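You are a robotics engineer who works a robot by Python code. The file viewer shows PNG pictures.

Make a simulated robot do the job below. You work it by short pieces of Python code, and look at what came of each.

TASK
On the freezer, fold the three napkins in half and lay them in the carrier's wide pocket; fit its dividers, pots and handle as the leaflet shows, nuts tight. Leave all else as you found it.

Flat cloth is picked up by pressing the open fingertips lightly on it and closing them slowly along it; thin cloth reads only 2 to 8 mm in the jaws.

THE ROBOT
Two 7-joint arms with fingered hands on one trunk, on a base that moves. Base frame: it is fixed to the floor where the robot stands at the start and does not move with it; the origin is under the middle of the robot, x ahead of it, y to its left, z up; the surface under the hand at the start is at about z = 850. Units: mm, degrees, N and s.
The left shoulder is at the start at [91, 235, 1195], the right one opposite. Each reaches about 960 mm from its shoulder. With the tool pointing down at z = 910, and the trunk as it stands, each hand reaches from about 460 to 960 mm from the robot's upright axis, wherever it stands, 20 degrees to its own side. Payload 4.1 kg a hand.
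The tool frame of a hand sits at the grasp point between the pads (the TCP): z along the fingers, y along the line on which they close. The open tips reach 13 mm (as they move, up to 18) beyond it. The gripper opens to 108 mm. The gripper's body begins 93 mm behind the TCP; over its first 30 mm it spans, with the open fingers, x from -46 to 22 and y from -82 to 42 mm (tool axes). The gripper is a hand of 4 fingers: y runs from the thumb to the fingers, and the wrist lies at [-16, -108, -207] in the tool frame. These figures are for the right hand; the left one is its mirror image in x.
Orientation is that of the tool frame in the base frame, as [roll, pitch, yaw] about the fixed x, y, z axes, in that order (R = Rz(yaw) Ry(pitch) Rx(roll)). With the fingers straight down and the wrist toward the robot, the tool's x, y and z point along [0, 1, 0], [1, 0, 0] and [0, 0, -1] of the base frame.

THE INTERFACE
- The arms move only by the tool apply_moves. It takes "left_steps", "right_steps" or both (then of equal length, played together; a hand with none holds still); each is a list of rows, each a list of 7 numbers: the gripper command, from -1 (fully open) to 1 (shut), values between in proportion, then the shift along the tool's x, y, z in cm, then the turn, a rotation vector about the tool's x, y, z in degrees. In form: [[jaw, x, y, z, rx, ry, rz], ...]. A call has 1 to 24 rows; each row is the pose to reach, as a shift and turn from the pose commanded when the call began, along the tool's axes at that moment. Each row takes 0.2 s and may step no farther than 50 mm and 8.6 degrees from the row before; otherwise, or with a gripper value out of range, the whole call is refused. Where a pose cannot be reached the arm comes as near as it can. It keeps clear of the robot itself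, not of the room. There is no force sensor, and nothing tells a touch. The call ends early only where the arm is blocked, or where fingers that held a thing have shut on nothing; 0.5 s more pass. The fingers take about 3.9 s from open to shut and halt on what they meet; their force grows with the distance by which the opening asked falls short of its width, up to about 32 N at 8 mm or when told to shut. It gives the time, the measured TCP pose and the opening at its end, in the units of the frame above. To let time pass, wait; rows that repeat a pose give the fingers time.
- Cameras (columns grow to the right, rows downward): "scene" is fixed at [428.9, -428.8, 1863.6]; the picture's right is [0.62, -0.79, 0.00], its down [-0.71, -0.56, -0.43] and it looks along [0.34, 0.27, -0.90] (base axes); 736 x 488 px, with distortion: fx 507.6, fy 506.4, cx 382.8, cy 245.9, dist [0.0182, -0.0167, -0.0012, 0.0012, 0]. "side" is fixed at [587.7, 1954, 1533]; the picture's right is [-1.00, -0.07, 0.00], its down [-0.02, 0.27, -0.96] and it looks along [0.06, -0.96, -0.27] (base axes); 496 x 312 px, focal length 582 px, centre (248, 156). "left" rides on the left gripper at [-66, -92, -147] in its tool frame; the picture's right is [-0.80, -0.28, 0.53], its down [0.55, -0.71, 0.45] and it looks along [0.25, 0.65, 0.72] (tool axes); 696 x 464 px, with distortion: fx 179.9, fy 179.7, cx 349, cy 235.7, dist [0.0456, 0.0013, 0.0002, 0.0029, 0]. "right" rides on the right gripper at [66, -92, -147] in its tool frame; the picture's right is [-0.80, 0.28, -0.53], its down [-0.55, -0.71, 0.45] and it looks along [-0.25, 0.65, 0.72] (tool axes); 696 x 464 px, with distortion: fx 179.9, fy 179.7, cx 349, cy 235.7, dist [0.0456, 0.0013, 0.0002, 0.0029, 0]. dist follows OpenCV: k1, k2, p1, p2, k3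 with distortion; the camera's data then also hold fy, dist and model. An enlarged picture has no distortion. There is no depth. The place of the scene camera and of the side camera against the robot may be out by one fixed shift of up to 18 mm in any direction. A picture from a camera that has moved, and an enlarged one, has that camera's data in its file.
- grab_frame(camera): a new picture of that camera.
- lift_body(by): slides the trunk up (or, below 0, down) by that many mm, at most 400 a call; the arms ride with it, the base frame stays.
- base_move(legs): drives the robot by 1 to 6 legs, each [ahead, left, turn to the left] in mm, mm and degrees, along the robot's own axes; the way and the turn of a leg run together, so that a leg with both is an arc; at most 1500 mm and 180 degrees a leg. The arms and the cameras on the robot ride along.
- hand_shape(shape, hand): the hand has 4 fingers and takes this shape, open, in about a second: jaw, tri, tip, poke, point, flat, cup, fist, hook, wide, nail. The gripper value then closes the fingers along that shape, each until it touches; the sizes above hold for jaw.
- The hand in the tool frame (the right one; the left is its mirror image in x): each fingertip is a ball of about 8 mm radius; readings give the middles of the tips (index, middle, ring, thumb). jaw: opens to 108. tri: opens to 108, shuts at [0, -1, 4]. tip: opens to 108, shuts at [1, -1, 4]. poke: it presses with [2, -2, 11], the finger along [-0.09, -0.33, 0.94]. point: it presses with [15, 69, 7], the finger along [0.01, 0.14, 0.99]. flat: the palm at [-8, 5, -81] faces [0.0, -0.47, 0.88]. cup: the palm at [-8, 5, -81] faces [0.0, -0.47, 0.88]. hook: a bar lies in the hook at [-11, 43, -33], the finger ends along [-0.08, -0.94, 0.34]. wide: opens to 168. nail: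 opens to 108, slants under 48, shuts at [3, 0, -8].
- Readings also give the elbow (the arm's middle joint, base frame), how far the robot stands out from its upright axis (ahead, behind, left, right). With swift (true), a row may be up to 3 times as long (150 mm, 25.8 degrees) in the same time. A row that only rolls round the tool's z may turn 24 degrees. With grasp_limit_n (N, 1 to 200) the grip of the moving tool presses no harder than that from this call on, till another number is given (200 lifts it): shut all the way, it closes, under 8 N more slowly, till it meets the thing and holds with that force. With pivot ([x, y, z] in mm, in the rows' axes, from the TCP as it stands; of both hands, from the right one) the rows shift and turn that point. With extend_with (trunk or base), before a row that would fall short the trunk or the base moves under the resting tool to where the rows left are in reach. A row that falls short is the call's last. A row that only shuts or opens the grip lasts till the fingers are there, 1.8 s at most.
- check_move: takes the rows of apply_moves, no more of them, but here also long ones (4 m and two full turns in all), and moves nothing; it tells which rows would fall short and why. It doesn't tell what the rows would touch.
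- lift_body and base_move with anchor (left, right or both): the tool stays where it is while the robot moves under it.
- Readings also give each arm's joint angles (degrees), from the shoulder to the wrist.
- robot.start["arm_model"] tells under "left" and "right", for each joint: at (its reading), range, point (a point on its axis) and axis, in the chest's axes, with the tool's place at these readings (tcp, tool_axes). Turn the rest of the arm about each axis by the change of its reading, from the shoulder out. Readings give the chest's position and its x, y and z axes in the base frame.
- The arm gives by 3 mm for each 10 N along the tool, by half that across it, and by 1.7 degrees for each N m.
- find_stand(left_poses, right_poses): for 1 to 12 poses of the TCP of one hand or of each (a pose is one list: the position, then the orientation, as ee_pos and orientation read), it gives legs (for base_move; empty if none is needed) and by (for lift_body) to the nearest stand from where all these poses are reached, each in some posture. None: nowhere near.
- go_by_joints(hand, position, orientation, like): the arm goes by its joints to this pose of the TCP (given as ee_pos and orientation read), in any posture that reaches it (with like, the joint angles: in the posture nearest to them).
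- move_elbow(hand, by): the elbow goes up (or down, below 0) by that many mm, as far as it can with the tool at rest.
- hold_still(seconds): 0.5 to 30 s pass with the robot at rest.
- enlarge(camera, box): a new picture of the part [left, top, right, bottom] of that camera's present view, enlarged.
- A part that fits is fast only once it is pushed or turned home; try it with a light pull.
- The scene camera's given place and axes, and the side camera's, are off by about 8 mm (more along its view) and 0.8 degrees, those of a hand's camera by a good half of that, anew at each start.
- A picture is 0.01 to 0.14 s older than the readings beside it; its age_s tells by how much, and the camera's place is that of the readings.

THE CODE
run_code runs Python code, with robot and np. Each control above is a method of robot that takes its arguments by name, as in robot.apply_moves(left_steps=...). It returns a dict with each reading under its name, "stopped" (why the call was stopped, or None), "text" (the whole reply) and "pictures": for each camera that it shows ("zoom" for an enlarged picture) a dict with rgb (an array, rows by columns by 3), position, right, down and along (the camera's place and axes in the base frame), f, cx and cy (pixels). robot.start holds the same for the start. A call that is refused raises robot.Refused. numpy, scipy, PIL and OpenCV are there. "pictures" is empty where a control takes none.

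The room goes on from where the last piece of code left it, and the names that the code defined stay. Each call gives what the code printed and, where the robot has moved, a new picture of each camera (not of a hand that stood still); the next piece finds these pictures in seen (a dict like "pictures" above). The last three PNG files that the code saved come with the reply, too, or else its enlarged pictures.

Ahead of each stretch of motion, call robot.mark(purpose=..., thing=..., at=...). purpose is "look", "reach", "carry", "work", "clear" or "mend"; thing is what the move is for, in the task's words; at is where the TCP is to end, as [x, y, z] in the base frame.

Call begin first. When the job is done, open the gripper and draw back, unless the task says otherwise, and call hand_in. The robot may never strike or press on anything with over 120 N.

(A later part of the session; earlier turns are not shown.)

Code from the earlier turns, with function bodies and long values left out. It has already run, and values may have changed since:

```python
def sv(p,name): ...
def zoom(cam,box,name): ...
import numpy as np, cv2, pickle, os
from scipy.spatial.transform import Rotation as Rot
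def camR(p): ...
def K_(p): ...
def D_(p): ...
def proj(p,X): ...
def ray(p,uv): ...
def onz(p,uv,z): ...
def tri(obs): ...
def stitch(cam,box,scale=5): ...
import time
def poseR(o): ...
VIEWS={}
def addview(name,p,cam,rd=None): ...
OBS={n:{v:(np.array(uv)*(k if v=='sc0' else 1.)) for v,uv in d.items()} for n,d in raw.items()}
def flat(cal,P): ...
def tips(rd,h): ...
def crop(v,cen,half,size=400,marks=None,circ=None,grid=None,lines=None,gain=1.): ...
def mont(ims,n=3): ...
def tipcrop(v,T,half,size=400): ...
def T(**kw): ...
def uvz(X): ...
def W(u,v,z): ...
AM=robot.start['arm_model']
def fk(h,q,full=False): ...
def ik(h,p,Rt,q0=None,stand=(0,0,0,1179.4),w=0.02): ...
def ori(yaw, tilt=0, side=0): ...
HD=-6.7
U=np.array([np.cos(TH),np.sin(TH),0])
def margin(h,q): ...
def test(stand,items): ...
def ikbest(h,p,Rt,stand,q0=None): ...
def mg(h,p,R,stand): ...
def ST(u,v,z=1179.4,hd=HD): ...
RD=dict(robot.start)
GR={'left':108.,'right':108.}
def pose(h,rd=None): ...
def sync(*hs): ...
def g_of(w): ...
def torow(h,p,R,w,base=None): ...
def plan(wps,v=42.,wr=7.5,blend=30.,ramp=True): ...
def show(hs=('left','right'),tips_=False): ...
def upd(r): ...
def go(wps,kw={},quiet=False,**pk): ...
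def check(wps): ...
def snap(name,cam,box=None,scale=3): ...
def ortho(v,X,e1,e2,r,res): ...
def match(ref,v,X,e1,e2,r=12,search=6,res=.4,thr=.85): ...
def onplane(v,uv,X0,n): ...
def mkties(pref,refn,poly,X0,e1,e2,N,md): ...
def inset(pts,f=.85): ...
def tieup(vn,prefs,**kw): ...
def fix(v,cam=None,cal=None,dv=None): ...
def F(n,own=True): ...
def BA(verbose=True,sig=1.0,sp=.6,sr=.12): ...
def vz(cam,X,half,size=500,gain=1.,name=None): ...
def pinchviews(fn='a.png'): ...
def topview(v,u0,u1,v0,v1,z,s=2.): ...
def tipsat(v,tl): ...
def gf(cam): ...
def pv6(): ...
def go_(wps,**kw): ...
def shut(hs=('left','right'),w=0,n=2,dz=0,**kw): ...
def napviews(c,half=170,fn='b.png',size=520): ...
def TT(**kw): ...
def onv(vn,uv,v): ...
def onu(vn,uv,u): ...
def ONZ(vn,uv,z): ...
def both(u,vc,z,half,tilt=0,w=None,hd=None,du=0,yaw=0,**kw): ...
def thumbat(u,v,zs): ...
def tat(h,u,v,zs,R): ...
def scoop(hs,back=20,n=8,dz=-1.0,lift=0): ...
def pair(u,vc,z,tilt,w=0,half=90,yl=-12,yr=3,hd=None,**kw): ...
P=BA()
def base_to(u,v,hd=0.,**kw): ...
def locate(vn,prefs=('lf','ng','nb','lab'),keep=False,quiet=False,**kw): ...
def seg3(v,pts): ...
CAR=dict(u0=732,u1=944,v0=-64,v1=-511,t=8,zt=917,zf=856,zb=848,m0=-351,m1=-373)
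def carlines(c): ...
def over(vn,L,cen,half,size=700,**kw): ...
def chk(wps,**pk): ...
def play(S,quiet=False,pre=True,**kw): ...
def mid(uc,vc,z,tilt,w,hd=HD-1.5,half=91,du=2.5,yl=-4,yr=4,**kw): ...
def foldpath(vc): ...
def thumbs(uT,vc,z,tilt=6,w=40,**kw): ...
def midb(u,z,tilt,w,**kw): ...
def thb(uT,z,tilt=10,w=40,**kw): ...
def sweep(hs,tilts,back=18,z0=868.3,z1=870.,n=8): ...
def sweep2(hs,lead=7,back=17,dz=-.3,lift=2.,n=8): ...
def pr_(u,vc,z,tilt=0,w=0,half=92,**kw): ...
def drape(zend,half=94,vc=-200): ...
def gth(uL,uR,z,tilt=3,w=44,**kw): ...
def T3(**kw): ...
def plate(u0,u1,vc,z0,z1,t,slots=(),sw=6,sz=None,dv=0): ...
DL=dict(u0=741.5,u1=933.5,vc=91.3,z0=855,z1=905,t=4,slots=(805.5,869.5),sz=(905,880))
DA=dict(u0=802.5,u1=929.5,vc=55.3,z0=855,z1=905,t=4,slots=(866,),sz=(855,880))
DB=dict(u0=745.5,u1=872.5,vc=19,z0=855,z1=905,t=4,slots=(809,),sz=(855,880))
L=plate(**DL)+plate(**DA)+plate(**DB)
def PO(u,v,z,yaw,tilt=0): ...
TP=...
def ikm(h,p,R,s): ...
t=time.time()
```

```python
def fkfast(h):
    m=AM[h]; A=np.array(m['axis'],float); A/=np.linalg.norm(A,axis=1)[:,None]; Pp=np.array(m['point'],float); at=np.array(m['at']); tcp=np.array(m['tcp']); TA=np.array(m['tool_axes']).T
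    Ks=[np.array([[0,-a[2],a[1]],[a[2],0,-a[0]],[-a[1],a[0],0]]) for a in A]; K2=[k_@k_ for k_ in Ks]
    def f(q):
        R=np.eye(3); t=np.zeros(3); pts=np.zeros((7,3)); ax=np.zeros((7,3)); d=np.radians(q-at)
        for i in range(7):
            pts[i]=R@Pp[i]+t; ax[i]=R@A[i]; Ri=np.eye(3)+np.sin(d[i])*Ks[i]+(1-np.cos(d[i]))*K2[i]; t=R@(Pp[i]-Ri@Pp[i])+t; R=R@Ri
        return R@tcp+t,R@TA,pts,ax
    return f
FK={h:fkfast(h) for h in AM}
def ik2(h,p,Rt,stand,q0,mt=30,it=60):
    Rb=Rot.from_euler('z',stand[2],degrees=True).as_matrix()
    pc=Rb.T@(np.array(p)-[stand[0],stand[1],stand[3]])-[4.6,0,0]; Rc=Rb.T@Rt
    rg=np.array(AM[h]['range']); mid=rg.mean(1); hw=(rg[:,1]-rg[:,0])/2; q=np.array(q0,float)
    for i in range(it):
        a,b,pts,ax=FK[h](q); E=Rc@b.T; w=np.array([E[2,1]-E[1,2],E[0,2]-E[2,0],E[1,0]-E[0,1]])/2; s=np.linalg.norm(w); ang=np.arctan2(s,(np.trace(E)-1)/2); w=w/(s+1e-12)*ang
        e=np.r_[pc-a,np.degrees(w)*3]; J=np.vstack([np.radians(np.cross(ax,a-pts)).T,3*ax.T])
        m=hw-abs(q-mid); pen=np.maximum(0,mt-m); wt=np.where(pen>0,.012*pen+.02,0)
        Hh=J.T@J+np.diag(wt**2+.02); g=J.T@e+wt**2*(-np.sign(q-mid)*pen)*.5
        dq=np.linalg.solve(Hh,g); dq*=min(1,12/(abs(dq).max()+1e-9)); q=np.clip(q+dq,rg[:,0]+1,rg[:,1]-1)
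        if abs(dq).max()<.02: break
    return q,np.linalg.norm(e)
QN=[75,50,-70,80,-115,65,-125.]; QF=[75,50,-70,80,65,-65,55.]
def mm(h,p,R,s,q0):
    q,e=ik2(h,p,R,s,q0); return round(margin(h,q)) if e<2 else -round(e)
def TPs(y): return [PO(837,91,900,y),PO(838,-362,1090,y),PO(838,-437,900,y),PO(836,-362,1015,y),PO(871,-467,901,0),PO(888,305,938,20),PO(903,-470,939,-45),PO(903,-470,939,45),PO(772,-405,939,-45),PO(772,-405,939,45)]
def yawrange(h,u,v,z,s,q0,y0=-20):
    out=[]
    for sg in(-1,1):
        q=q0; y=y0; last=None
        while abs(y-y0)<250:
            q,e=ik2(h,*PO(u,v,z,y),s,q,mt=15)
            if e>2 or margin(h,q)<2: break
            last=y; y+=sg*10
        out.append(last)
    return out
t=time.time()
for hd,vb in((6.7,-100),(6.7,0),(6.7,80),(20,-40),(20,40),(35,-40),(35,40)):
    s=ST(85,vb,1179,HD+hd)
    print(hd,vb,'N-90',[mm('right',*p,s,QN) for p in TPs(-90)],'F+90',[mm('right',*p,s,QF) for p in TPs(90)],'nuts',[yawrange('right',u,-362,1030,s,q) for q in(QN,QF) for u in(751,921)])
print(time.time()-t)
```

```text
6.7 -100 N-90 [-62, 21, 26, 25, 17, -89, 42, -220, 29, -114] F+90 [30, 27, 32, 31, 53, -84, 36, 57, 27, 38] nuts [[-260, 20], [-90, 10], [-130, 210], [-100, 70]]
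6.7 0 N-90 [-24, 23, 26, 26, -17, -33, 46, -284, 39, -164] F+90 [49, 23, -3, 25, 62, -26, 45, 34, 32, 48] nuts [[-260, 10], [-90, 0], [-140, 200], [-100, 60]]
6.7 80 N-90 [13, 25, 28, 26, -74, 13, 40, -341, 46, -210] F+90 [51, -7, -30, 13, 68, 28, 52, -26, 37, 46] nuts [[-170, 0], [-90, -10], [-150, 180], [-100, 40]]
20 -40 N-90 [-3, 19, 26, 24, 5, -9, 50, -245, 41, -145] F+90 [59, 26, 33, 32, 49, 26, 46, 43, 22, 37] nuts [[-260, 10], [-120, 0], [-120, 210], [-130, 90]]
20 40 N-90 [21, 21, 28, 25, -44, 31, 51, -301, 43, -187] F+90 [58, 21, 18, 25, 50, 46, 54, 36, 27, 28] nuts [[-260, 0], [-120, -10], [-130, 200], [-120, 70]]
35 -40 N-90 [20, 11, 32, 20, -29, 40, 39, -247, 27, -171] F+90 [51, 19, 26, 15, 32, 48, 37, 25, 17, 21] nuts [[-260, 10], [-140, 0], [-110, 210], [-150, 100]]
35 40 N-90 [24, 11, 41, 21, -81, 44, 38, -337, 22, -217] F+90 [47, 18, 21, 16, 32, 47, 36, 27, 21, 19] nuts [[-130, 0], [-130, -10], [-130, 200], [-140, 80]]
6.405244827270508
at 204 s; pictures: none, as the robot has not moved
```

```python
scf=fix(gf('scene'))
print('rack feet',onz(scf,[(50,313),(138,433),(0,460),(0,308)],10))
print('shelf unit corner',T(sc0=(632,200),sd0=(80,905)))
S1=ST(80,0,1179,HD+22); print(S1)
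def body2w(s,p): return Rot.from_euler('z',s[2],degrees=True).as_matrix()@np.array(p,float)+[s[0],s[1],0]
def wfk(h,q,s):
    a,b,pts,ax=FK[h](np.array(q,float)); o=np.array([4.6,0,s[3]]); Rb=Rot.from_euler('z',s[2],degrees=True).as_matrix()
    return body2w(s,a+o),Rb@b,np.array([body2w(s,x+o) for x in pts])
pR=body2w(S1,(560,-230,1080)); qa,e=ik2('right',pR,ori(S1[2]),S1,RD['right_joint angles']); print(uvz(pR),qa,e)
qb,e=ik2('right',*PO(800,80,1020,90),S1,QF); print(qb,e)
for a in np.linspace(0,1,9):
    p,R,pts=wfk('right',qa+(qb-qa)*a,S1); print(round(a,2),'tcp',uvz(p),'wrist',uvz(pts[5]),'elbow',uvz(pts[3]))
pL=body2w(S1,(470,330,1060)); ql,e=ik2('left',pL,ori(S1[2]),S1,RD['left_joint angles']); print(pL,ql,e,wfk('left',ql,S1)[2][3])
sv(vz('side',np.array([0,700,900.]),500,600,1.2)['rgb'],'a.png')
```

```text
rack feet [[ 143.3  907.9   10. ]
 [  65.5  316.3   10. ]
 [-274.2  609.    10. ]
 [  39.  1071.    10. ]]
shelf unit corner (array([905.5, 275.8, 925.3]), [np.float64(59.7), np.float64(59.7)])
(np.float64(79.45365196307888), np.float64(-9.333658967946652), 15.3, 1179)
[ 685.4   -3.5 1080. ] [  89.8   79.2  -72.3  117.5 -104.6   72.3 -117.3] 0.049504038743390516
[ 73.4  60.  -59.2  93.6 103.9 -62.5 -22.1] 0.002205363367361499
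0.0 tcp [ 685.4   -3.5 1080. ] wrist [ 591.1  -59.  1286.9] elbow [ 557.8 -388.8 1305.5]
0.12 tcp [ 597.7   96.2 1126.2] wrist [ 596.2  -47.8 1310.7] elbow [ 568.  -378.2 1295.5]
0.25 tcp [ 568.8  167.2 1237.6] wrist [ 615.6  -40.6 1334.7] elbow [ 577.4 -367.6 1284.4]
0.38 tcp [ 626.2  195.6 1352.9] wrist [ 648.3  -37.4 1351.7] elbow [ 586.  -357.1 1272.4]
0.5 tcp [ 747.6  184.  1405.5] wrist [ 689.9  -37.3 1355.6] elbow [ 593.9 -346.7 1259.5]
0.62 tcp [ 872.4  149.4 1361.9] wrist [ 734.2  -38.5 1343.1] elbow [ 600.8 -336.4 1245.7]
0.75 tcp [ 935.8  113.8 1242. ] wrist [ 773.7  -38.7 1314.5] elbow [ 606.8 -326.2 1231.1]
0.88 tcp [ 905.9   91.  1106.3] wrist [ 802.3  -35.7 1273.6] elbow [ 611.9 -316.1 1215.9]
1.0 tcp [ 800.   80. 1020.] wrist [ 816.2  -28.1 1227. ] elbow [ 615.9 -306.3 1200. ]
[ 445.7  433.  1060. ] [  86.6  103.3  -77.2  130.1 -100.7   60.6 -126.5] 0.11656329685944623 [  65.1  604.  1315. ]
at 204 s; pictures: a.png
```

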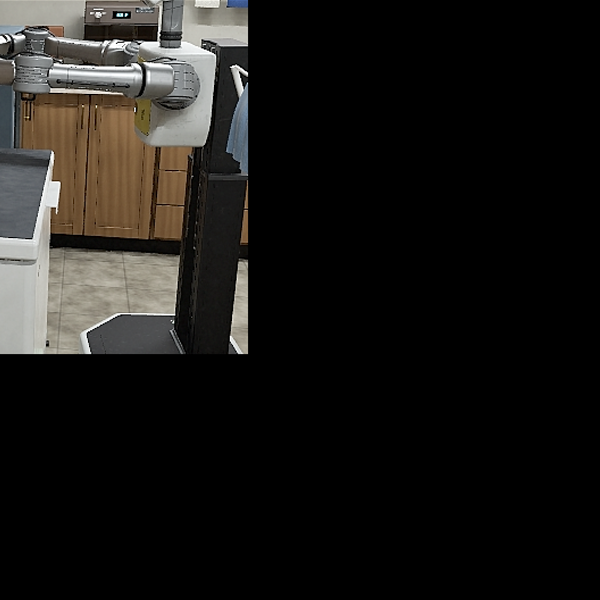

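```python
a=robot.enlarge(camera='side',box=[396,40,496,312])['pictures']['zoom']; b=robot.enlarge(camera='scene',box=[0,280,300,488])['pictures']['zoom']
sv(a,'a.png'); sv(b,'b.png')
print(proj(scf,[(200,400,1000),(200,500,1200),(100,316,1300),(300,600,1000),(100,316,1000),(100,316,600)]))
for q in([70,65,-50,125,-115,85,-105],):
  for p in((450,340,1030),(470,300,1030),(500,350,1020)):
    ql,e=ik2('left',W(*p),ori(S1[2]-10),S1,q); print(W(*p),ql,e,wfk('left',ql,S1)[2][3])
```

```text
[[ -65.   283. ]
 [-200.5  195.1]
 [-286.9  290.7]
 [ -74.7  187.1]
 [ -91.1  354.9]
 [  45.9  395.6]]
[ 486.6  285.2 1030. ] [  62.6   68.3  -40.3  134.2 -113.2   89.7 -115.2] 0.21813895715332224 [ 254.2  595.2 1183.6]
[ 501.8  243.1 1030. ] [  74.6   63.3  -53.1  132.8 -114.2   88.8 -106.5] 0.1795687387897495 [ 304.3  569.  1217.6]
[ 537.4  289.3 1020. ] [  68.1   67.3  -50.1  125.8 -115.3   82.6 -117.8] 0.04968785642848848 [ 271.7  587.3 1199.5]
at 204 s; pictures: a.png, b.png
```

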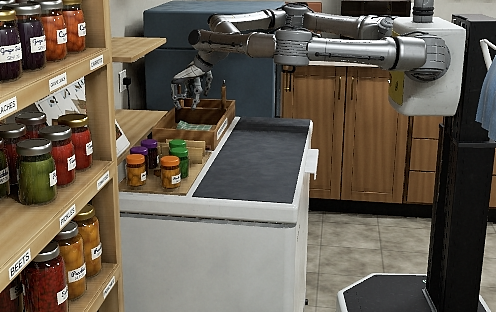

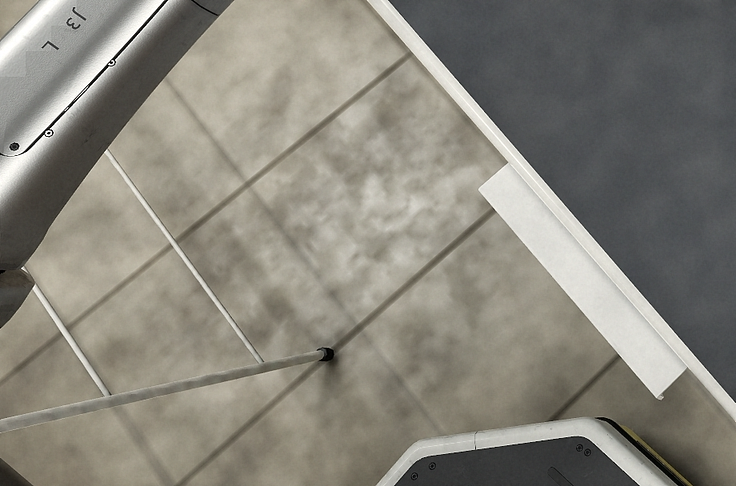

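```python
S1=ST(80,-35,1179,HD+21)
x,y,h=RD['robot x, y, heading']; S0_=(x,y,h)
def carryback(p,R,s1,s0):
    D=Rot.from_euler('z',s0[2]-s1[2],degrees=True).as_matrix(); return D@(p-[s1[0],s1[1],0])+[s0[0],s0[1],0],D@R
pl,Rl=carryback(W(490,290,1030),ori(S1[2]-10),S1,S0_); pr,Rr_=carryback(W(670,-50,1060),ori(S1[2]),S1,S0_); print(uvz(pl),uvz(pr))
robot.mark(purpose='clear',thing='napkins',at=W(670,-50,1060).tolist())
r=go([dict(left=(W(760,-70,1020),None,50),right=(W(790,-285,1050),None,50),b=30),dict(left=(W(640,-10,1030),None,70),right=(W(680,-290,1062),None,70),b=40),dict(left=(pl,Rl,90),right=(pr,Rr_,90))])
robot.mark(purpose='reach',thing='long divider',at=W(835,91,900).tolist())
r=base_to(80,-35,S1[2]); sync()
```

```text
[ 511.5   12.5 1030. ] [ 603.3 -361.1 1060. ]
t 206.9 rows 11
left uvz [ 510.5   12.7 1030.2] err [-1.   0.3  0.2] rot [-0.1  0.   0.1] w 90.4 q [94, 72, -80, 130, -111, 69, -105] [[-0.2, 52.1, 4.2], [9.3, -4.1, -51.4], [27.1, -7.3, -59.5], [5.4, -53.7, 3.6]]
right uvz [ 601.3 -360.6 1061.2] err [-2.   0.5  1.2] rot [ 0.4 -0.2 -0.1] w 92.3 q [88, 80, -72, 122, -107, 72, -113] [[-0.2, 52.3, 4.3], [-8.9, -3.6, -51.5], [-27.4, -8.1, -59.8], [-6.3, -52.5, 3.8]]
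t 209.1 base [ 56.  -26.9] 14.1
left uvz [ 468.1  294.6 1030.3] err [ 1.  -2.   0.3] rot [-0.1 -0.  -0. ] w 90.4 q [94, 72, -80, 130, -111, 69, -105] 
right uvz [ 645.5  -46.6 1061.3] err [-0.4 -2.6  1.3] rot [ 0.1 -0.2 -0.2] w 92.3 q [88, 80, -72, 122, -107, 73, -113]
at 209 s; pictures: scene, right, left, side
```

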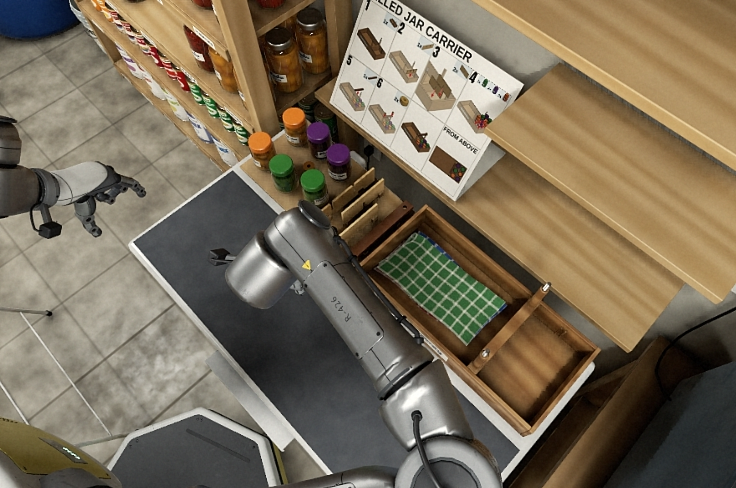

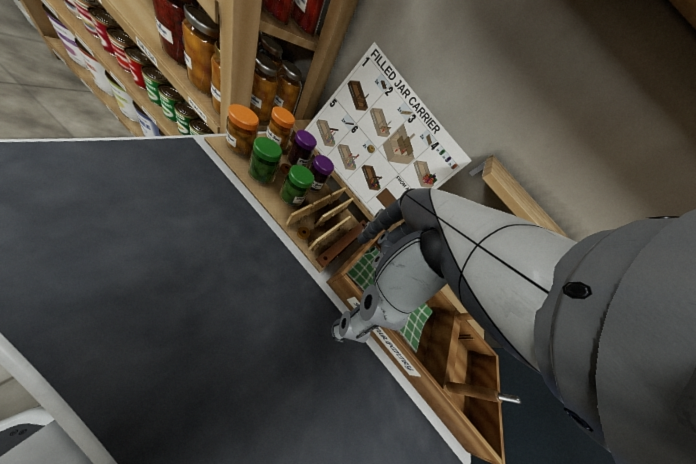

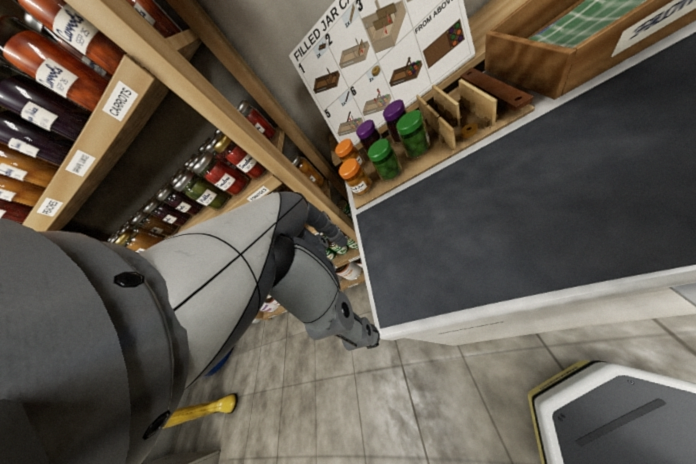

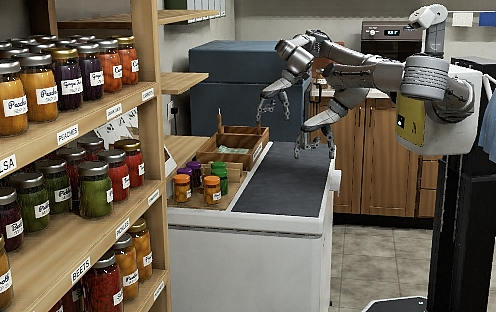

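```python
def stand(): 
    x,y,h=RD['robot x, y, heading']; return (x,y,h,RD['chest position'][2])
s=stand(); print(s)
for dz in(0,-60):
  for du in(0,25):
    s2=(s[0]+du*U[0],s[1]+du*U[1],s[2],s[3]+dz)
    print(du,dz,[mm('right',*p,s2,QF) for p in TPs(90)],[yawrange('right',u,-362,1030,s2,QF) for u in(751,921)])
# high shelf's front edge
sdf=fix(gf('side'))
for z in(1450,1500,1550,1600): print(z,uvz(onz(scf,[(487,0),(736,165)],z)).tolist(),uvz(onz(sdf,[(225,10),(160,22)],z)).round(0).tolist())
```

```text
(52.5, -33.3, 14.1, 1179.3)
0 0 [56, 24, 25, 27, 54, -8, 48, 45, 28, 42] [[-130, 200], [-110, 70]]
25 0 [59, 25, 30, 31, 50, 33, 48, 42, 23, 39] [[-120, 210], [-120, 80]]
0 -60 [52, 20, 24, 24, 51, -4, 43, 47, 27, 40] [[-130, 200], [-110, 70]]
25 -60 [54, 22, 27, 26, 47, 35, 43, 43, 22, 36] [[-120, 200], [-120, 80]]
1450 [[932.159886670496, -102.17212764828412, 1450.0], [925.3695186082273, -424.75546233878237, 1450.0]] [[789.0, 74.0, 1450.0], [776.0, 765.0, 1450.0]]
1500 [[876.2939006965925, -135.72932119897592, 1500.0], [870.326943642504, -419.1956792537679, 1500.0]] [[478.0, 1428.0, 1500.0], [474.0, 1636.0, 1500.0]]
1550 [[820.427914722689, -169.28651474966762, 1550.0], [815.2843686767808, -413.63589616875345, 1550.0]] [[167.0, 2782.0, 1550.0], [172.0, 2506.0, 1550.0]]
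1600 [[764.5619287487856, -202.8437083003594, 1600.0], [760.2417937110575, -408.07611308373896, 1600.0]] [[-143.0, 4136.0, 1600.0], [-130.0, 3377.0, 1600.0]]
at 209 s; pictures: none, as the robot has not moved
```

```python
qa=np.array(RD['right_joint angles']); tgt=PO(680,30,1010,90)
qb,e=ik2('right',*tgt,s,QF); print(qa,qb,e)
for a in np.linspace(0,1,9):
    p,R,pts=wfk('right',qa+(qb-qa)*a,s); print(round(a,2),'tcp',uvz(p),'wrist',uvz(pts[5]),'elbow',uvz(pts[3]))
print(uvz(wfk('left',RD['left_joint angles'],s)[2][3:6]))
```

```text
[  88.2   79.7  -71.7  121.6 -107.2   72.7 -113.3] [ 70.9  68.3 -61.6 116.1  98.1 -55.2  -8. ] 0.0032202124405298575
0.0 tcp [ 645.2  -45.8 1065.9] wrist [ 547.5  -99.8 1271.6] elbow [ 524.4 -429.8 1300.7]
0.12 tcp [ 542.1   41.5 1099.1] wrist [ 541.5  -93.1 1290.6] elbow [ 530.9 -424.9 1291.2]
0.25 tcp [ 491.8  106.7 1195.9] wrist [ 549.5  -88.8 1311. ] elbow [ 537.  -420.1 1281.1]
0.38 tcp [ 523.3  141.5 1301.7] wrist [ 570.7  -86.4 1326.2] elbow [ 542.6 -415.4 1270.5]
0.5 tcp [ 620.4  146.4 1355.8] wrist [ 601.4  -85.5 1330.3] elbow [ 547.7 -410.9 1259.3]
0.62 tcp [ 730.1  129.1 1325.5] wrist [ 635.7  -85.  1320.1] elbow [ 552.3 -406.7 1247.5]
0.75 tcp [ 792.4   99.7 1223.3] wrist [ 666.8  -84.2 1295.4] elbow [ 556.3 -402.6 1235.3]
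0.88 tcp [ 773.1   65.8 1098.7] wrist [ 688.3  -82.  1259.1] elbow [ 559.7 -398.7 1222.7]
1.0 tcp [ 680.   30. 1010.] wrist [ 696.2  -78.1 1217. ] elbow [ 562.6 -395.  1209.6]
[[ 188.1  567.5 1313.2]
 [ 274.1  498.7 1307.9]
 [ 356.9  290.7 1240.6]]
at 209 s; pictures: none, as the robot has not moved
```

```python
snap('r5','right',[150,0,560,464],3); locate('r5',('lf','lab'),keep=True)
snap('l5','left',[260,0,696,250],4); locate('l5',('lf','lab'),keep=True)
r=upd(robot.hand_shape(shape='tri',hand='right')); GR['right']=108.
def eul(R): return Rot.from_matrix(R).as_euler('xyz',degrees=True).tolist()
try:
    r=upd(robot.go_by_joints(hand='right',position=tgt[0].tolist(),orientation=eul(tgt[1]),like=qb.tolist())); print(r['stopped'],RD['t']); sync(); show(['right'],True)
except robot.Refused as e: print('refused',e)
sv(np.zeros((8,8,3),np.uint8),'n1.png')
```

```text
r5 19 shift uvz [-0.5  1.1 -0.1] rot [-0.03, -0.0, 0.0] res 0.06
l5 15 shift uvz [-0.8  0.5 -0.3] rot [-0.01, 0.05, 0.06] res 0.05
None 214.7
right uvz [ 679.5   29.9 1010.5] err [0. 0. 0.] rot [0. 0. 0.] w 104.1 q [70, 68, -59, 116, 97, -57, -8] [[9.1, 60.8, 3.9], [-9.1, 62.6, 3.2], [-27.4, -8.1, -59.8], [-8.2, -62.7, 2.1]]
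at 215 s; pictures: scene, right, side, n1.png
```

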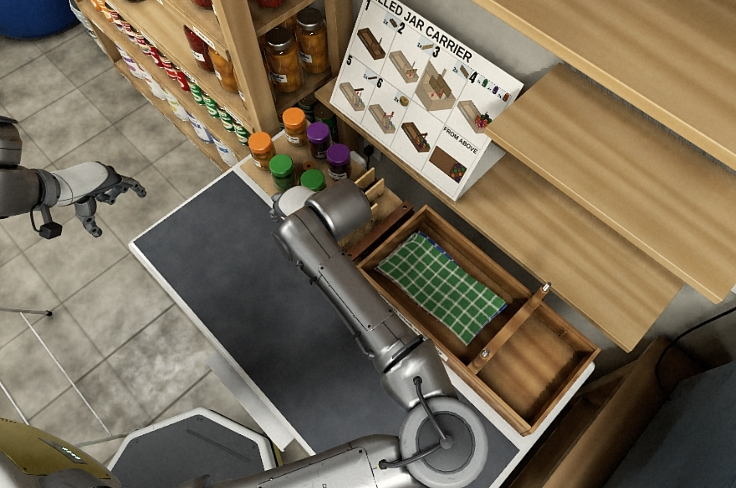

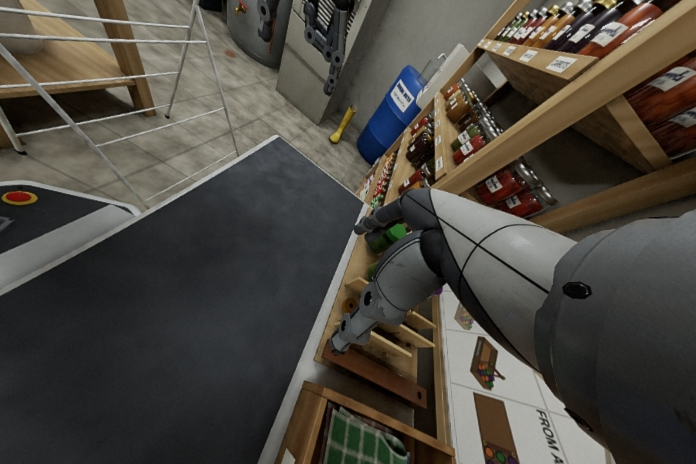

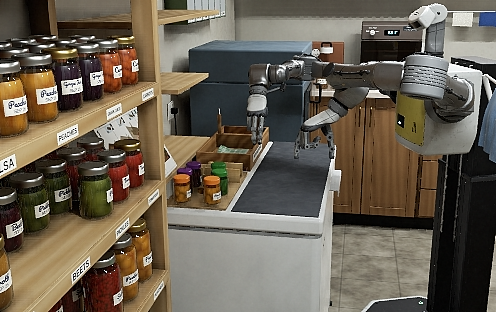

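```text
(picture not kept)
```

```python
snap('r6','right',[230,100,600,464],4)
locate('r6',('lf',),keep=True,search=9,thr=.8)
def predcrops(vn,names,half=24,size=300,**kw):
    v=F(vn); ims=[]
    for n in names:
        uv=proj(v,P[n])[0]; c=np.round(uv); im=crop(v,c,half,size,marks=[uv],grid=10,**kw); cv2.putText(im,n,(5,size-8),0,.6,(255,255,255),1); ims.append(im)
    return ims
sv(mont(predcrops('r6',['mFL','mNL','nut1','hF','lfBR'],gain=1.5),5),'a.png')
```

```text
r6 6 shift uvz [-1.6 -1.3 -0.2] rot [0.1, 0.04, -0.04] res 0.09
at 215 s; pictures: a.png
```

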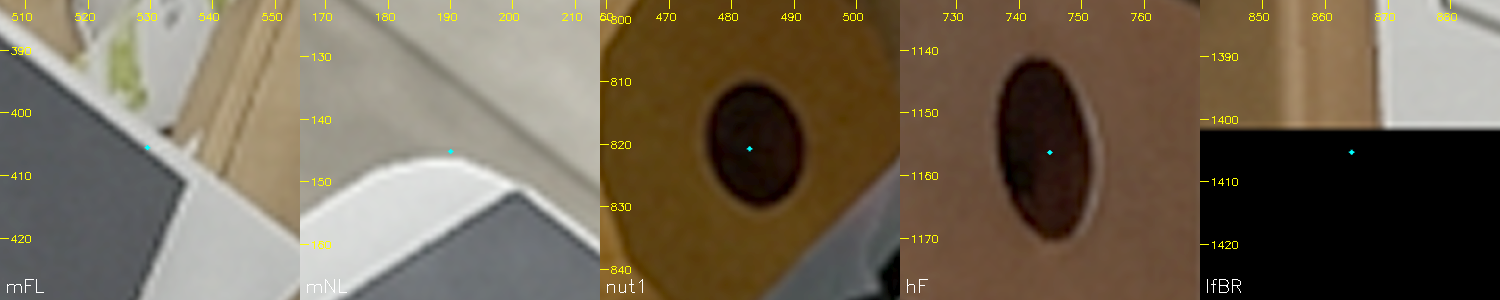

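```python
ims=[]
for n in('mFL','mNL','mFR','boltF'):
    z=vz('scene',P[n],14,300,1.3); f=fix(z); ims.append(crop(f,(150,150),150,300,marks=proj(f,P[n])))
for n in('mFL','mNL','mFR','boltF'):
    v=F('sc0'); d=(P[n]-v['position']); hp=14*v['f']*np.linalg.norm(d)/(d@v['along'])**2; ims.append(crop(v,proj(v,P[n])[0],hp,300,marks=proj(v,P[n]),gain=1.3))
sv(mont(ims,4),'a.png')
```

```text
at 215 s; pictures: a.png
```

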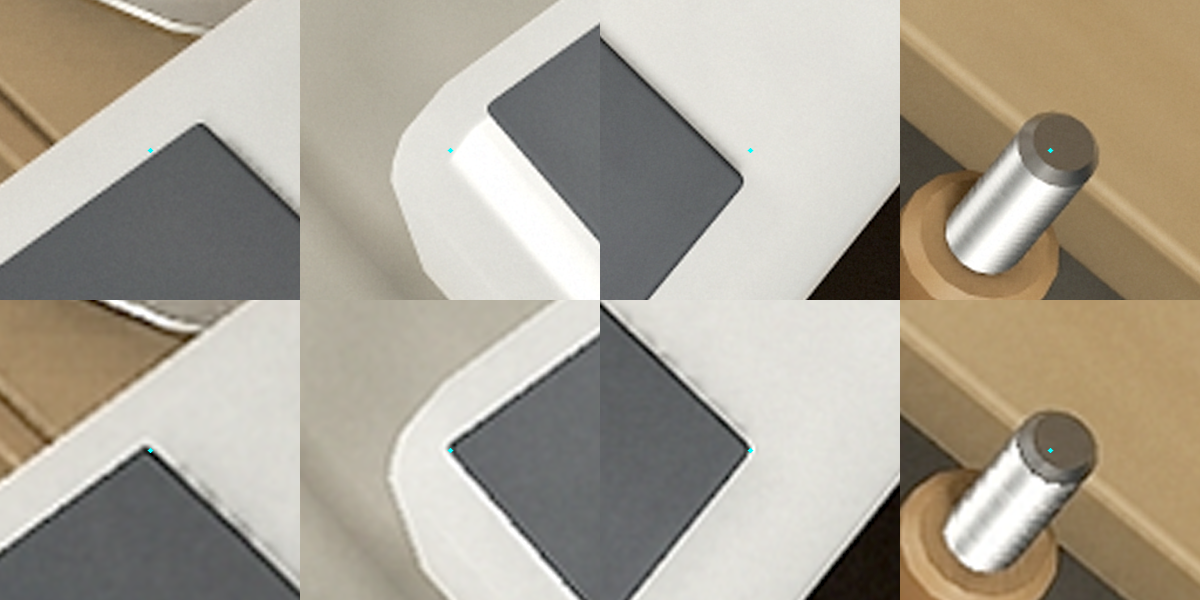

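```python
OBS['nut1']['r6']=np.array([483.8,820.2]); OBS['hF']['r6']=np.array([744.5,1155.7])
Pold=dict(P)
P=BA()
for n in('nut1','hN','hF','boltN','boltF','labTL'): print(n,uvz(P[n]),uvz(P[n]-Pold[n]))
```

```text
scene [-1.79, 4.4, -0.69, 0.32, 0.71, -0.33] +- [1.54, 1.77, 1.85, 0.08, 0.08, 0.08]
side [9.46, 11.75, -0.15, -0.71, -0.28, 0.29] +- [3.45, 2.12, 3.2, 0.04, 0.09, 0.07]
left [-2.03, -3.5, 0.49, 0.12, 0.17, 0.73] +- [1.22, 1.05, 1.29, 0.09, 0.09, 0.09]
right [-4.95, -0.93, -3.31, -0.06, -0.09, 0.04] +- [1.02, 1.05, 1.32, 0.09, 0.08, 0.08]
cloth z 851.5 +- 1.8
sc0 71 med 0.17 >3: 0 
sd0 58 med 0.23 >3: 0 
r0 69 med 0.16 >3: 0 [0.02, -0.1, -0.07, -0.02, 0.04, 0.02]
l0 68 med 0.12 >3: 0 [0.13, -0.29, 0.04, -0.01, 0.01, -0.05]
r1 30 med 0.12 >3: 0 [0.13, 0.07, -0.09, -0.06, 0.01, -0.01]
l1 15 med 0.11 >3: 0 [0.12, -0.12, 0.11, -0.0, 0.01, -0.06]
sd1 28 med 0.14 >3: 0 
r2 30 med 0.11 >3: 0 [-0.45, -0.12, 0.07, 0.01, 0.02, -0.04]
l2 20 med 0.16 >3: 0 [0.09, 0.11, -0.09, 0.03, 0.0, -0.02]
l4 2 med 0.15 >3: 0 [0.03, 0.04, 0.16, 0.01, -0.03, 0.01]
r4 5 med 0.14 >3: 0 [0.17, 0.02, 0.24, 0.03, -0.05, -0.02]
r5 19 med 0.12 >3: 0 [0.08, 0.34, -0.16, 0.02, 0.01, 0.06]
l5 15 med 0.12 >3: 0 [-0.18, 0.21, -0.11, 0.01, 0.05, 0.06]
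r6 8 med 0.23 >3: 0 [-0.07, -0.15, -0.06, 0.02, 0.01, -0.02]
nut1 [760.2  56.8 870. ] [0.2 1.6 0.3]
hN [752.6 -18.1 877.7] [0.1 1.5 0.2]
hF [922.5 -18.4 878.1] [0.1 1.5 0.1]
boltN [ 751.3 -360.5 1028. ] [0.  1.5 0.2]
boltF [ 921.5 -360.6 1027. ] [-0.   1.5  0.1]
labTL [ 730.9 -114.4  900.3] [0.1 1.5 0.2]
at 215 s; pictures: none, as the robot has not moved
```

```python
for d in(DL,DA,DB): d['vc']+=1.5
CAR.update(v0=-61,v1=-508.5,m0=-349.5,m1=-371.5)
def box(u0,u1,v0,v1,z0,z1):
    r_=lambda z:[(u0,v0,z),(u1,v0,z),(u1,v1,z),(u0,v1,z),(u0,v0,z)]
    return [r_(z1)]+[[(u,v,z0),(u,v,z1)] for u in(u0,u1) for v in(v0,v1)]
def rails(vc=-436,g=6,w=4,d=6,zt=896): return sum([box(a,a+d,vc+s*g/2,vc+s*(g/2+w),856,zt) for a in(740,936-d) for s in(1,-1)],[])
vz('scene',W(930,-436,885),30,700,1.3,'ta'); vz('scene',W(838,-436,900),135,1000,1.2,'tb')
L=carlines(CAR)+rails()
sv(np.hstack([over('ta',L,(930,-436,885),28,700),over('r5',L,(930,-436,885),40,700,gain=1.6)]),'a.png')
sv(over('tb',L,(838,-436,900),135,1000),'b.png')
```

```text
at 215 s; pictures: a.png, b.png
```

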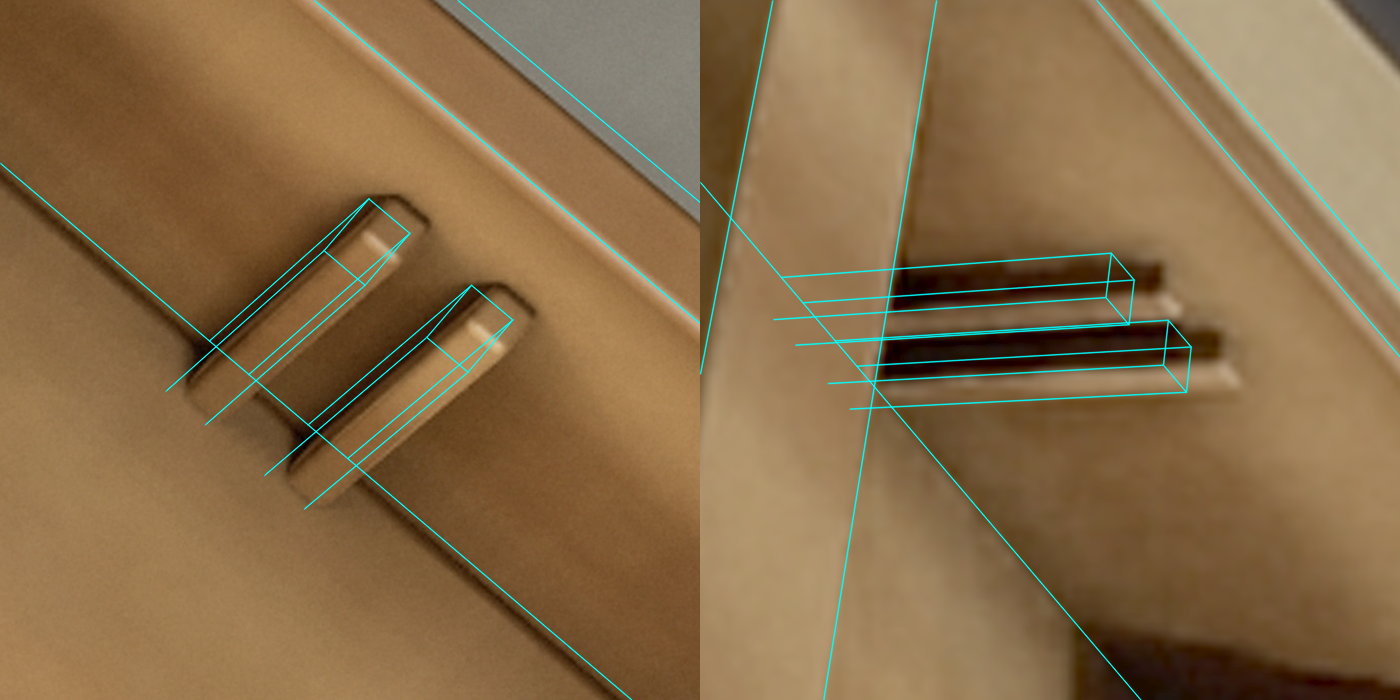

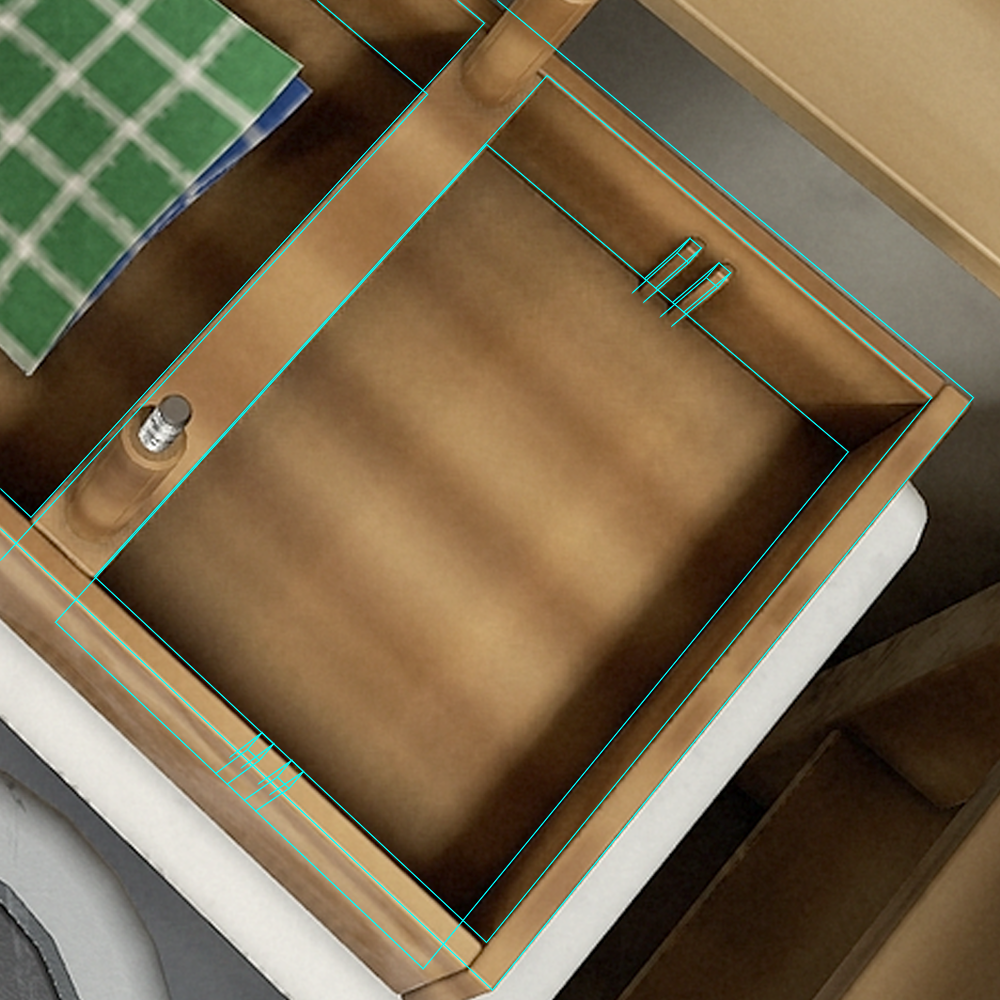

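```python
show(('right',),True)
a=vz('scene',W(830,130,880),230,size=900)
b=gf('right')
from PIL import Image
Image.fromarray(np.asarray(a['rgb']).astype(np.uint8)).save('a.png')
Image.fromarray(np.asarray(b['rgb']).astype(np.uint8)).resize((1392,928)).save('b.png')
```

```text
right uvz [ 679.5   29.9 1010.5] err [0. 0. 0.] rot [0. 0. 0.] w 104.1 q [70, 68, -59, 116, 97, -57, -8] [[9.1, 60.8, 3.9], [-9.1, 62.6, 3.2], [-27.4, -8.1, -59.8], [-8.2, -62.7, 2.1]]
at 215 s; pictures: a.png, b.png
```

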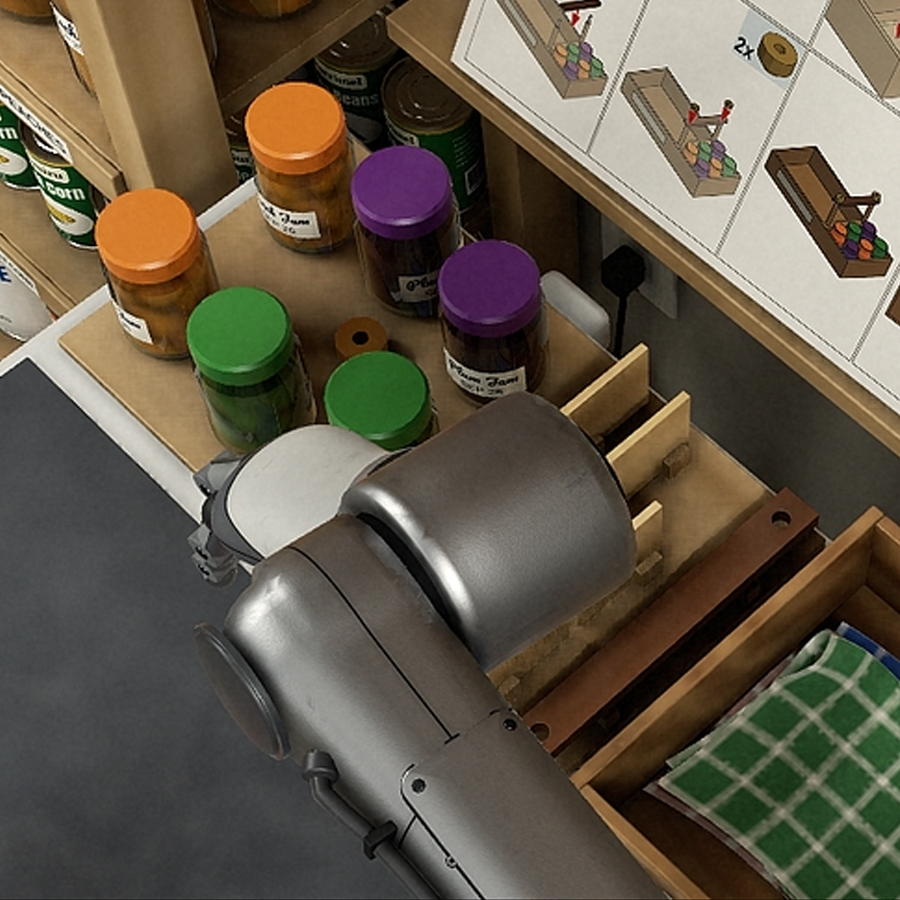

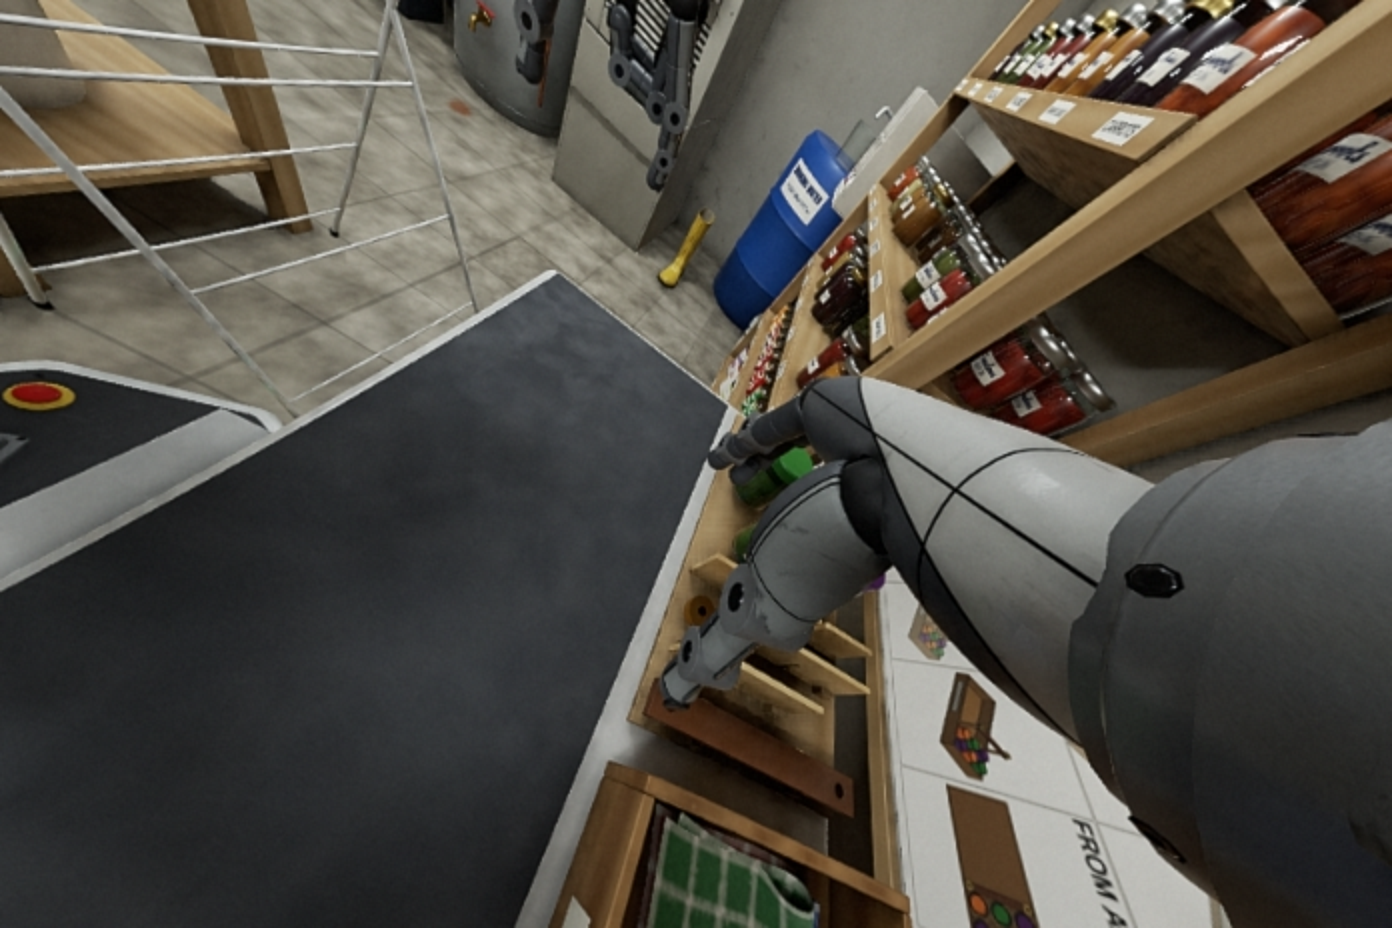

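```python
robot.mark(purpose='reach',thing='long divider',at=W(836,92.8,900).tolist())
R90=ori(HD+90)
go([dict(right=(W(836,92.8,985),R90,26),b=25),dict(right=(W(836,92.8,938),R90,18),v=25)])
a=vz('right',W(836,92.8,910),75,size=700,name='h1',gain=1.3)
b=vz('scene',W(836,92.8,920),110,size=700,name='s1',gain=1.3)
c=vz('left',W(836,92.8,920),110,size=700,name='l_1',gain=1.3)
d=vz('side',W(836,92.8,930),110,size=700,name='d1',gain=1.3)
sv(mont([a['rgb'],b['rgb'],c['rgb'],d['rgb']],2),'a.png')
Image.fromarray(np.zeros((4,4,3),np.uint8)).save('n1.png')
```

```text
t 218.6 rows 17
right uvz [836.5  93.1 937.8] err [ 0.5  0.3 -0.2] rot [ 0.2 -0.  -0.2] w 21.3 q [72, 45, -60, 71, 101, -62, -34] [[8.8, 15.6, 3.7], [-9.0, 16.1, 3.6], [-27.0, -8.1, -59.1], [-0.2, -18.2, 3.2]]
at 219 s; pictures: scene, right, side, a.png
```

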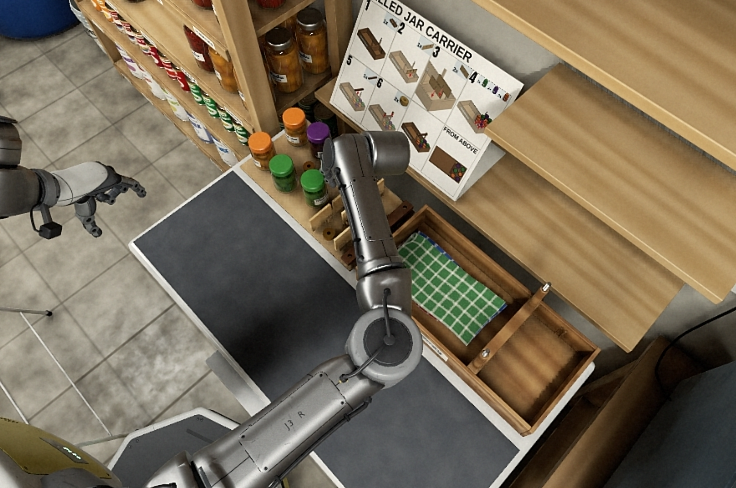

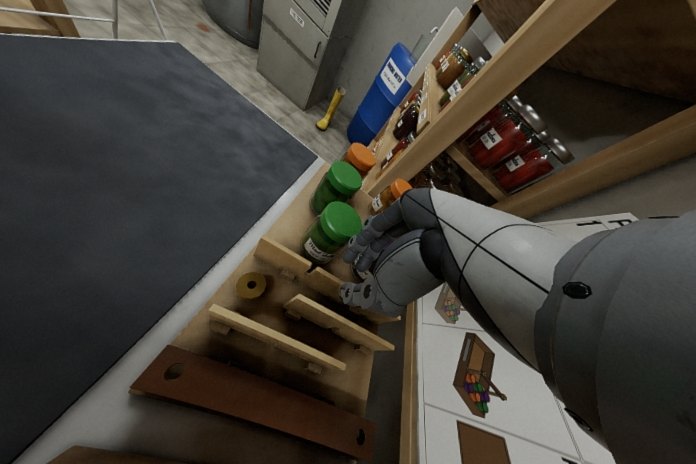

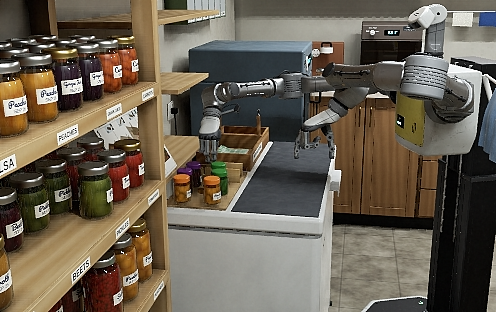

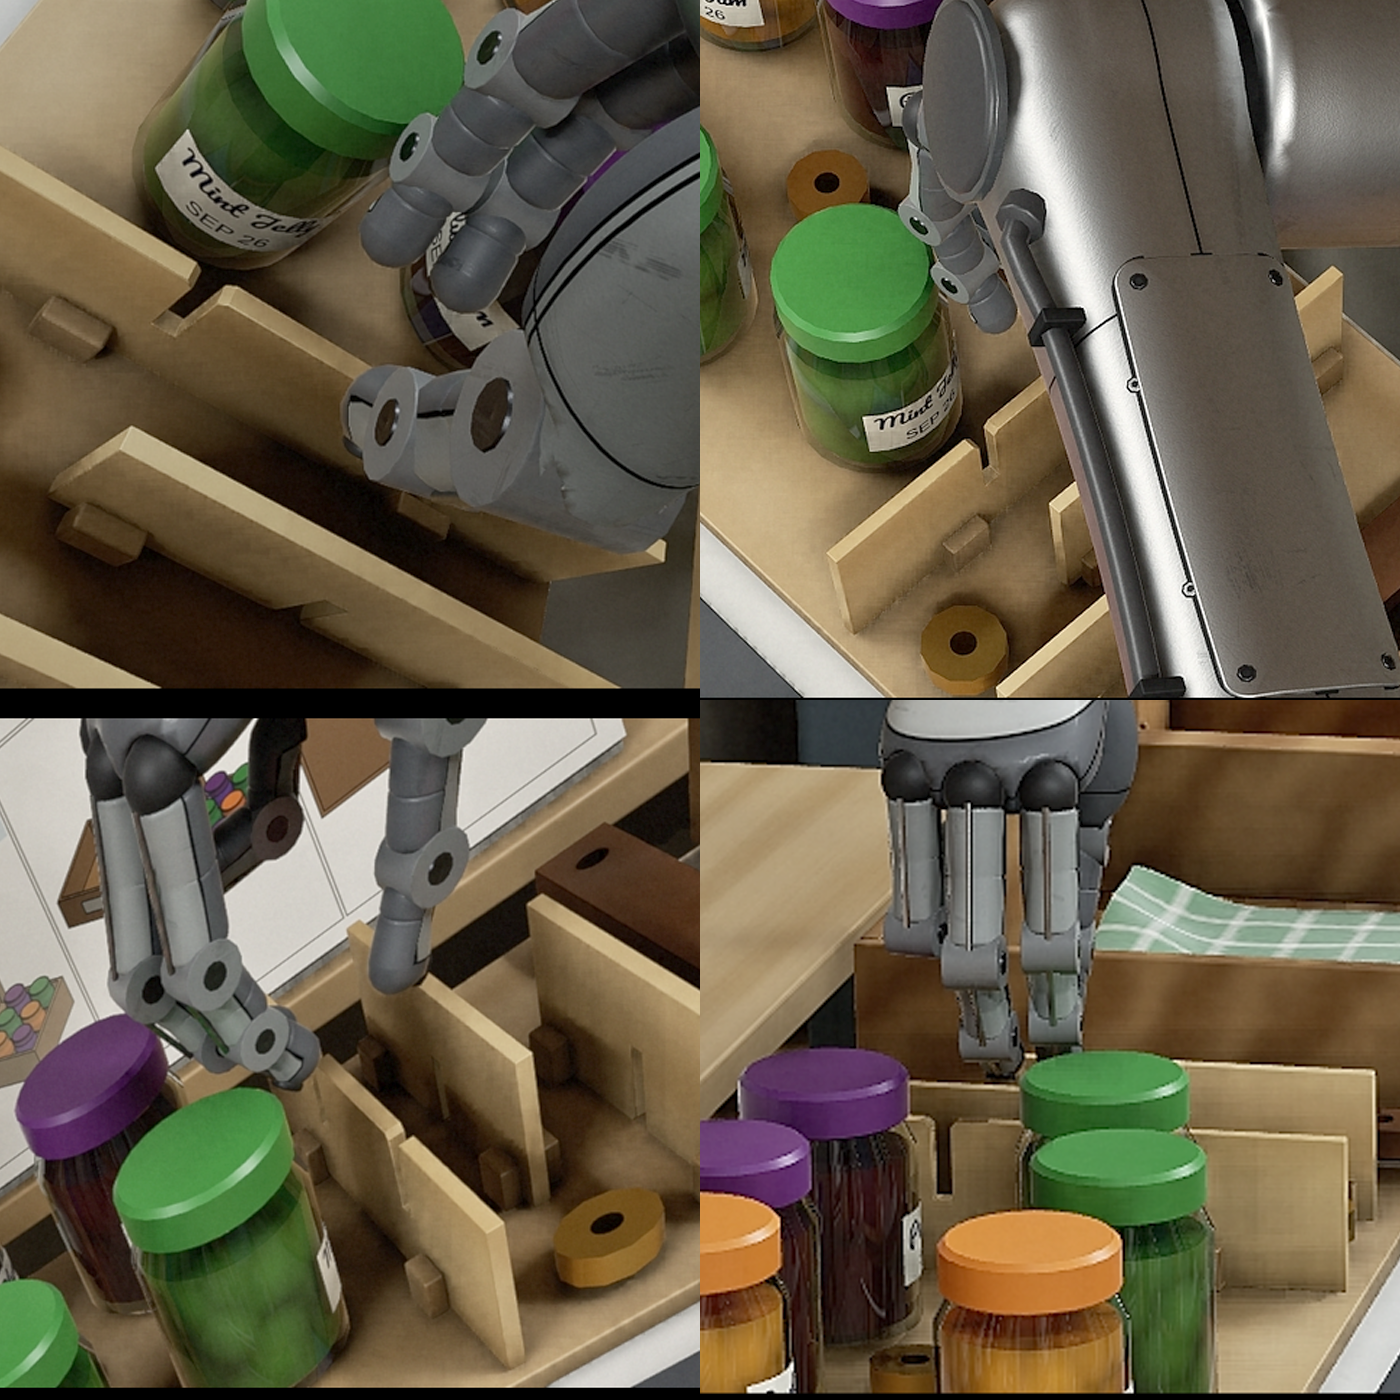

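```python
print('idx PIP',TT(h1=(490,45),l_1=(213,272),s1=(220,226)))
print('idx DIP',TT(h1=(409,146),l_1=(265,340),s1=(252,287)))
print('th IP',TT(h1=(388,422),l_1=(441,167)))
def circ(u,v,z,r,n=36): return [[(u+r*np.cos(a),v+r*np.sin(a),z) for a in np.linspace(0,2*np.pi,n+1)]]
POTS=dict(o1=(787,306),o2=(888,306.5),g1=(781,225),g2=(804,148),p1=(898.5,235.5),p2=(890,159))
L=plate(**DL)+plate(**DA)+plate(**DB)+sum([circ(*POTS[k],937,25.5)+circ(*POTS[k],925,25.5) for k in POTS],[])
ims=[]
for n in('h1','s1','l_1','d1'):
    v=F(n); ims.append(crop(v,(350,350),350,700,lines=[seg3(v,l) for l in L]))
sv(mont(ims,2),'a.png')
```

```text
idx PIP (array([817. , 126.6, 974.2]), [1.2, 1.3, 0.7])
idx DIP (array([819.2, 118.1, 947.3]), [1.0, 1.1, 0.8])
th IP (array([828.5,  61.5, 954.9]), [0.7, 0.7])
at 219 s; pictures: a.png
```

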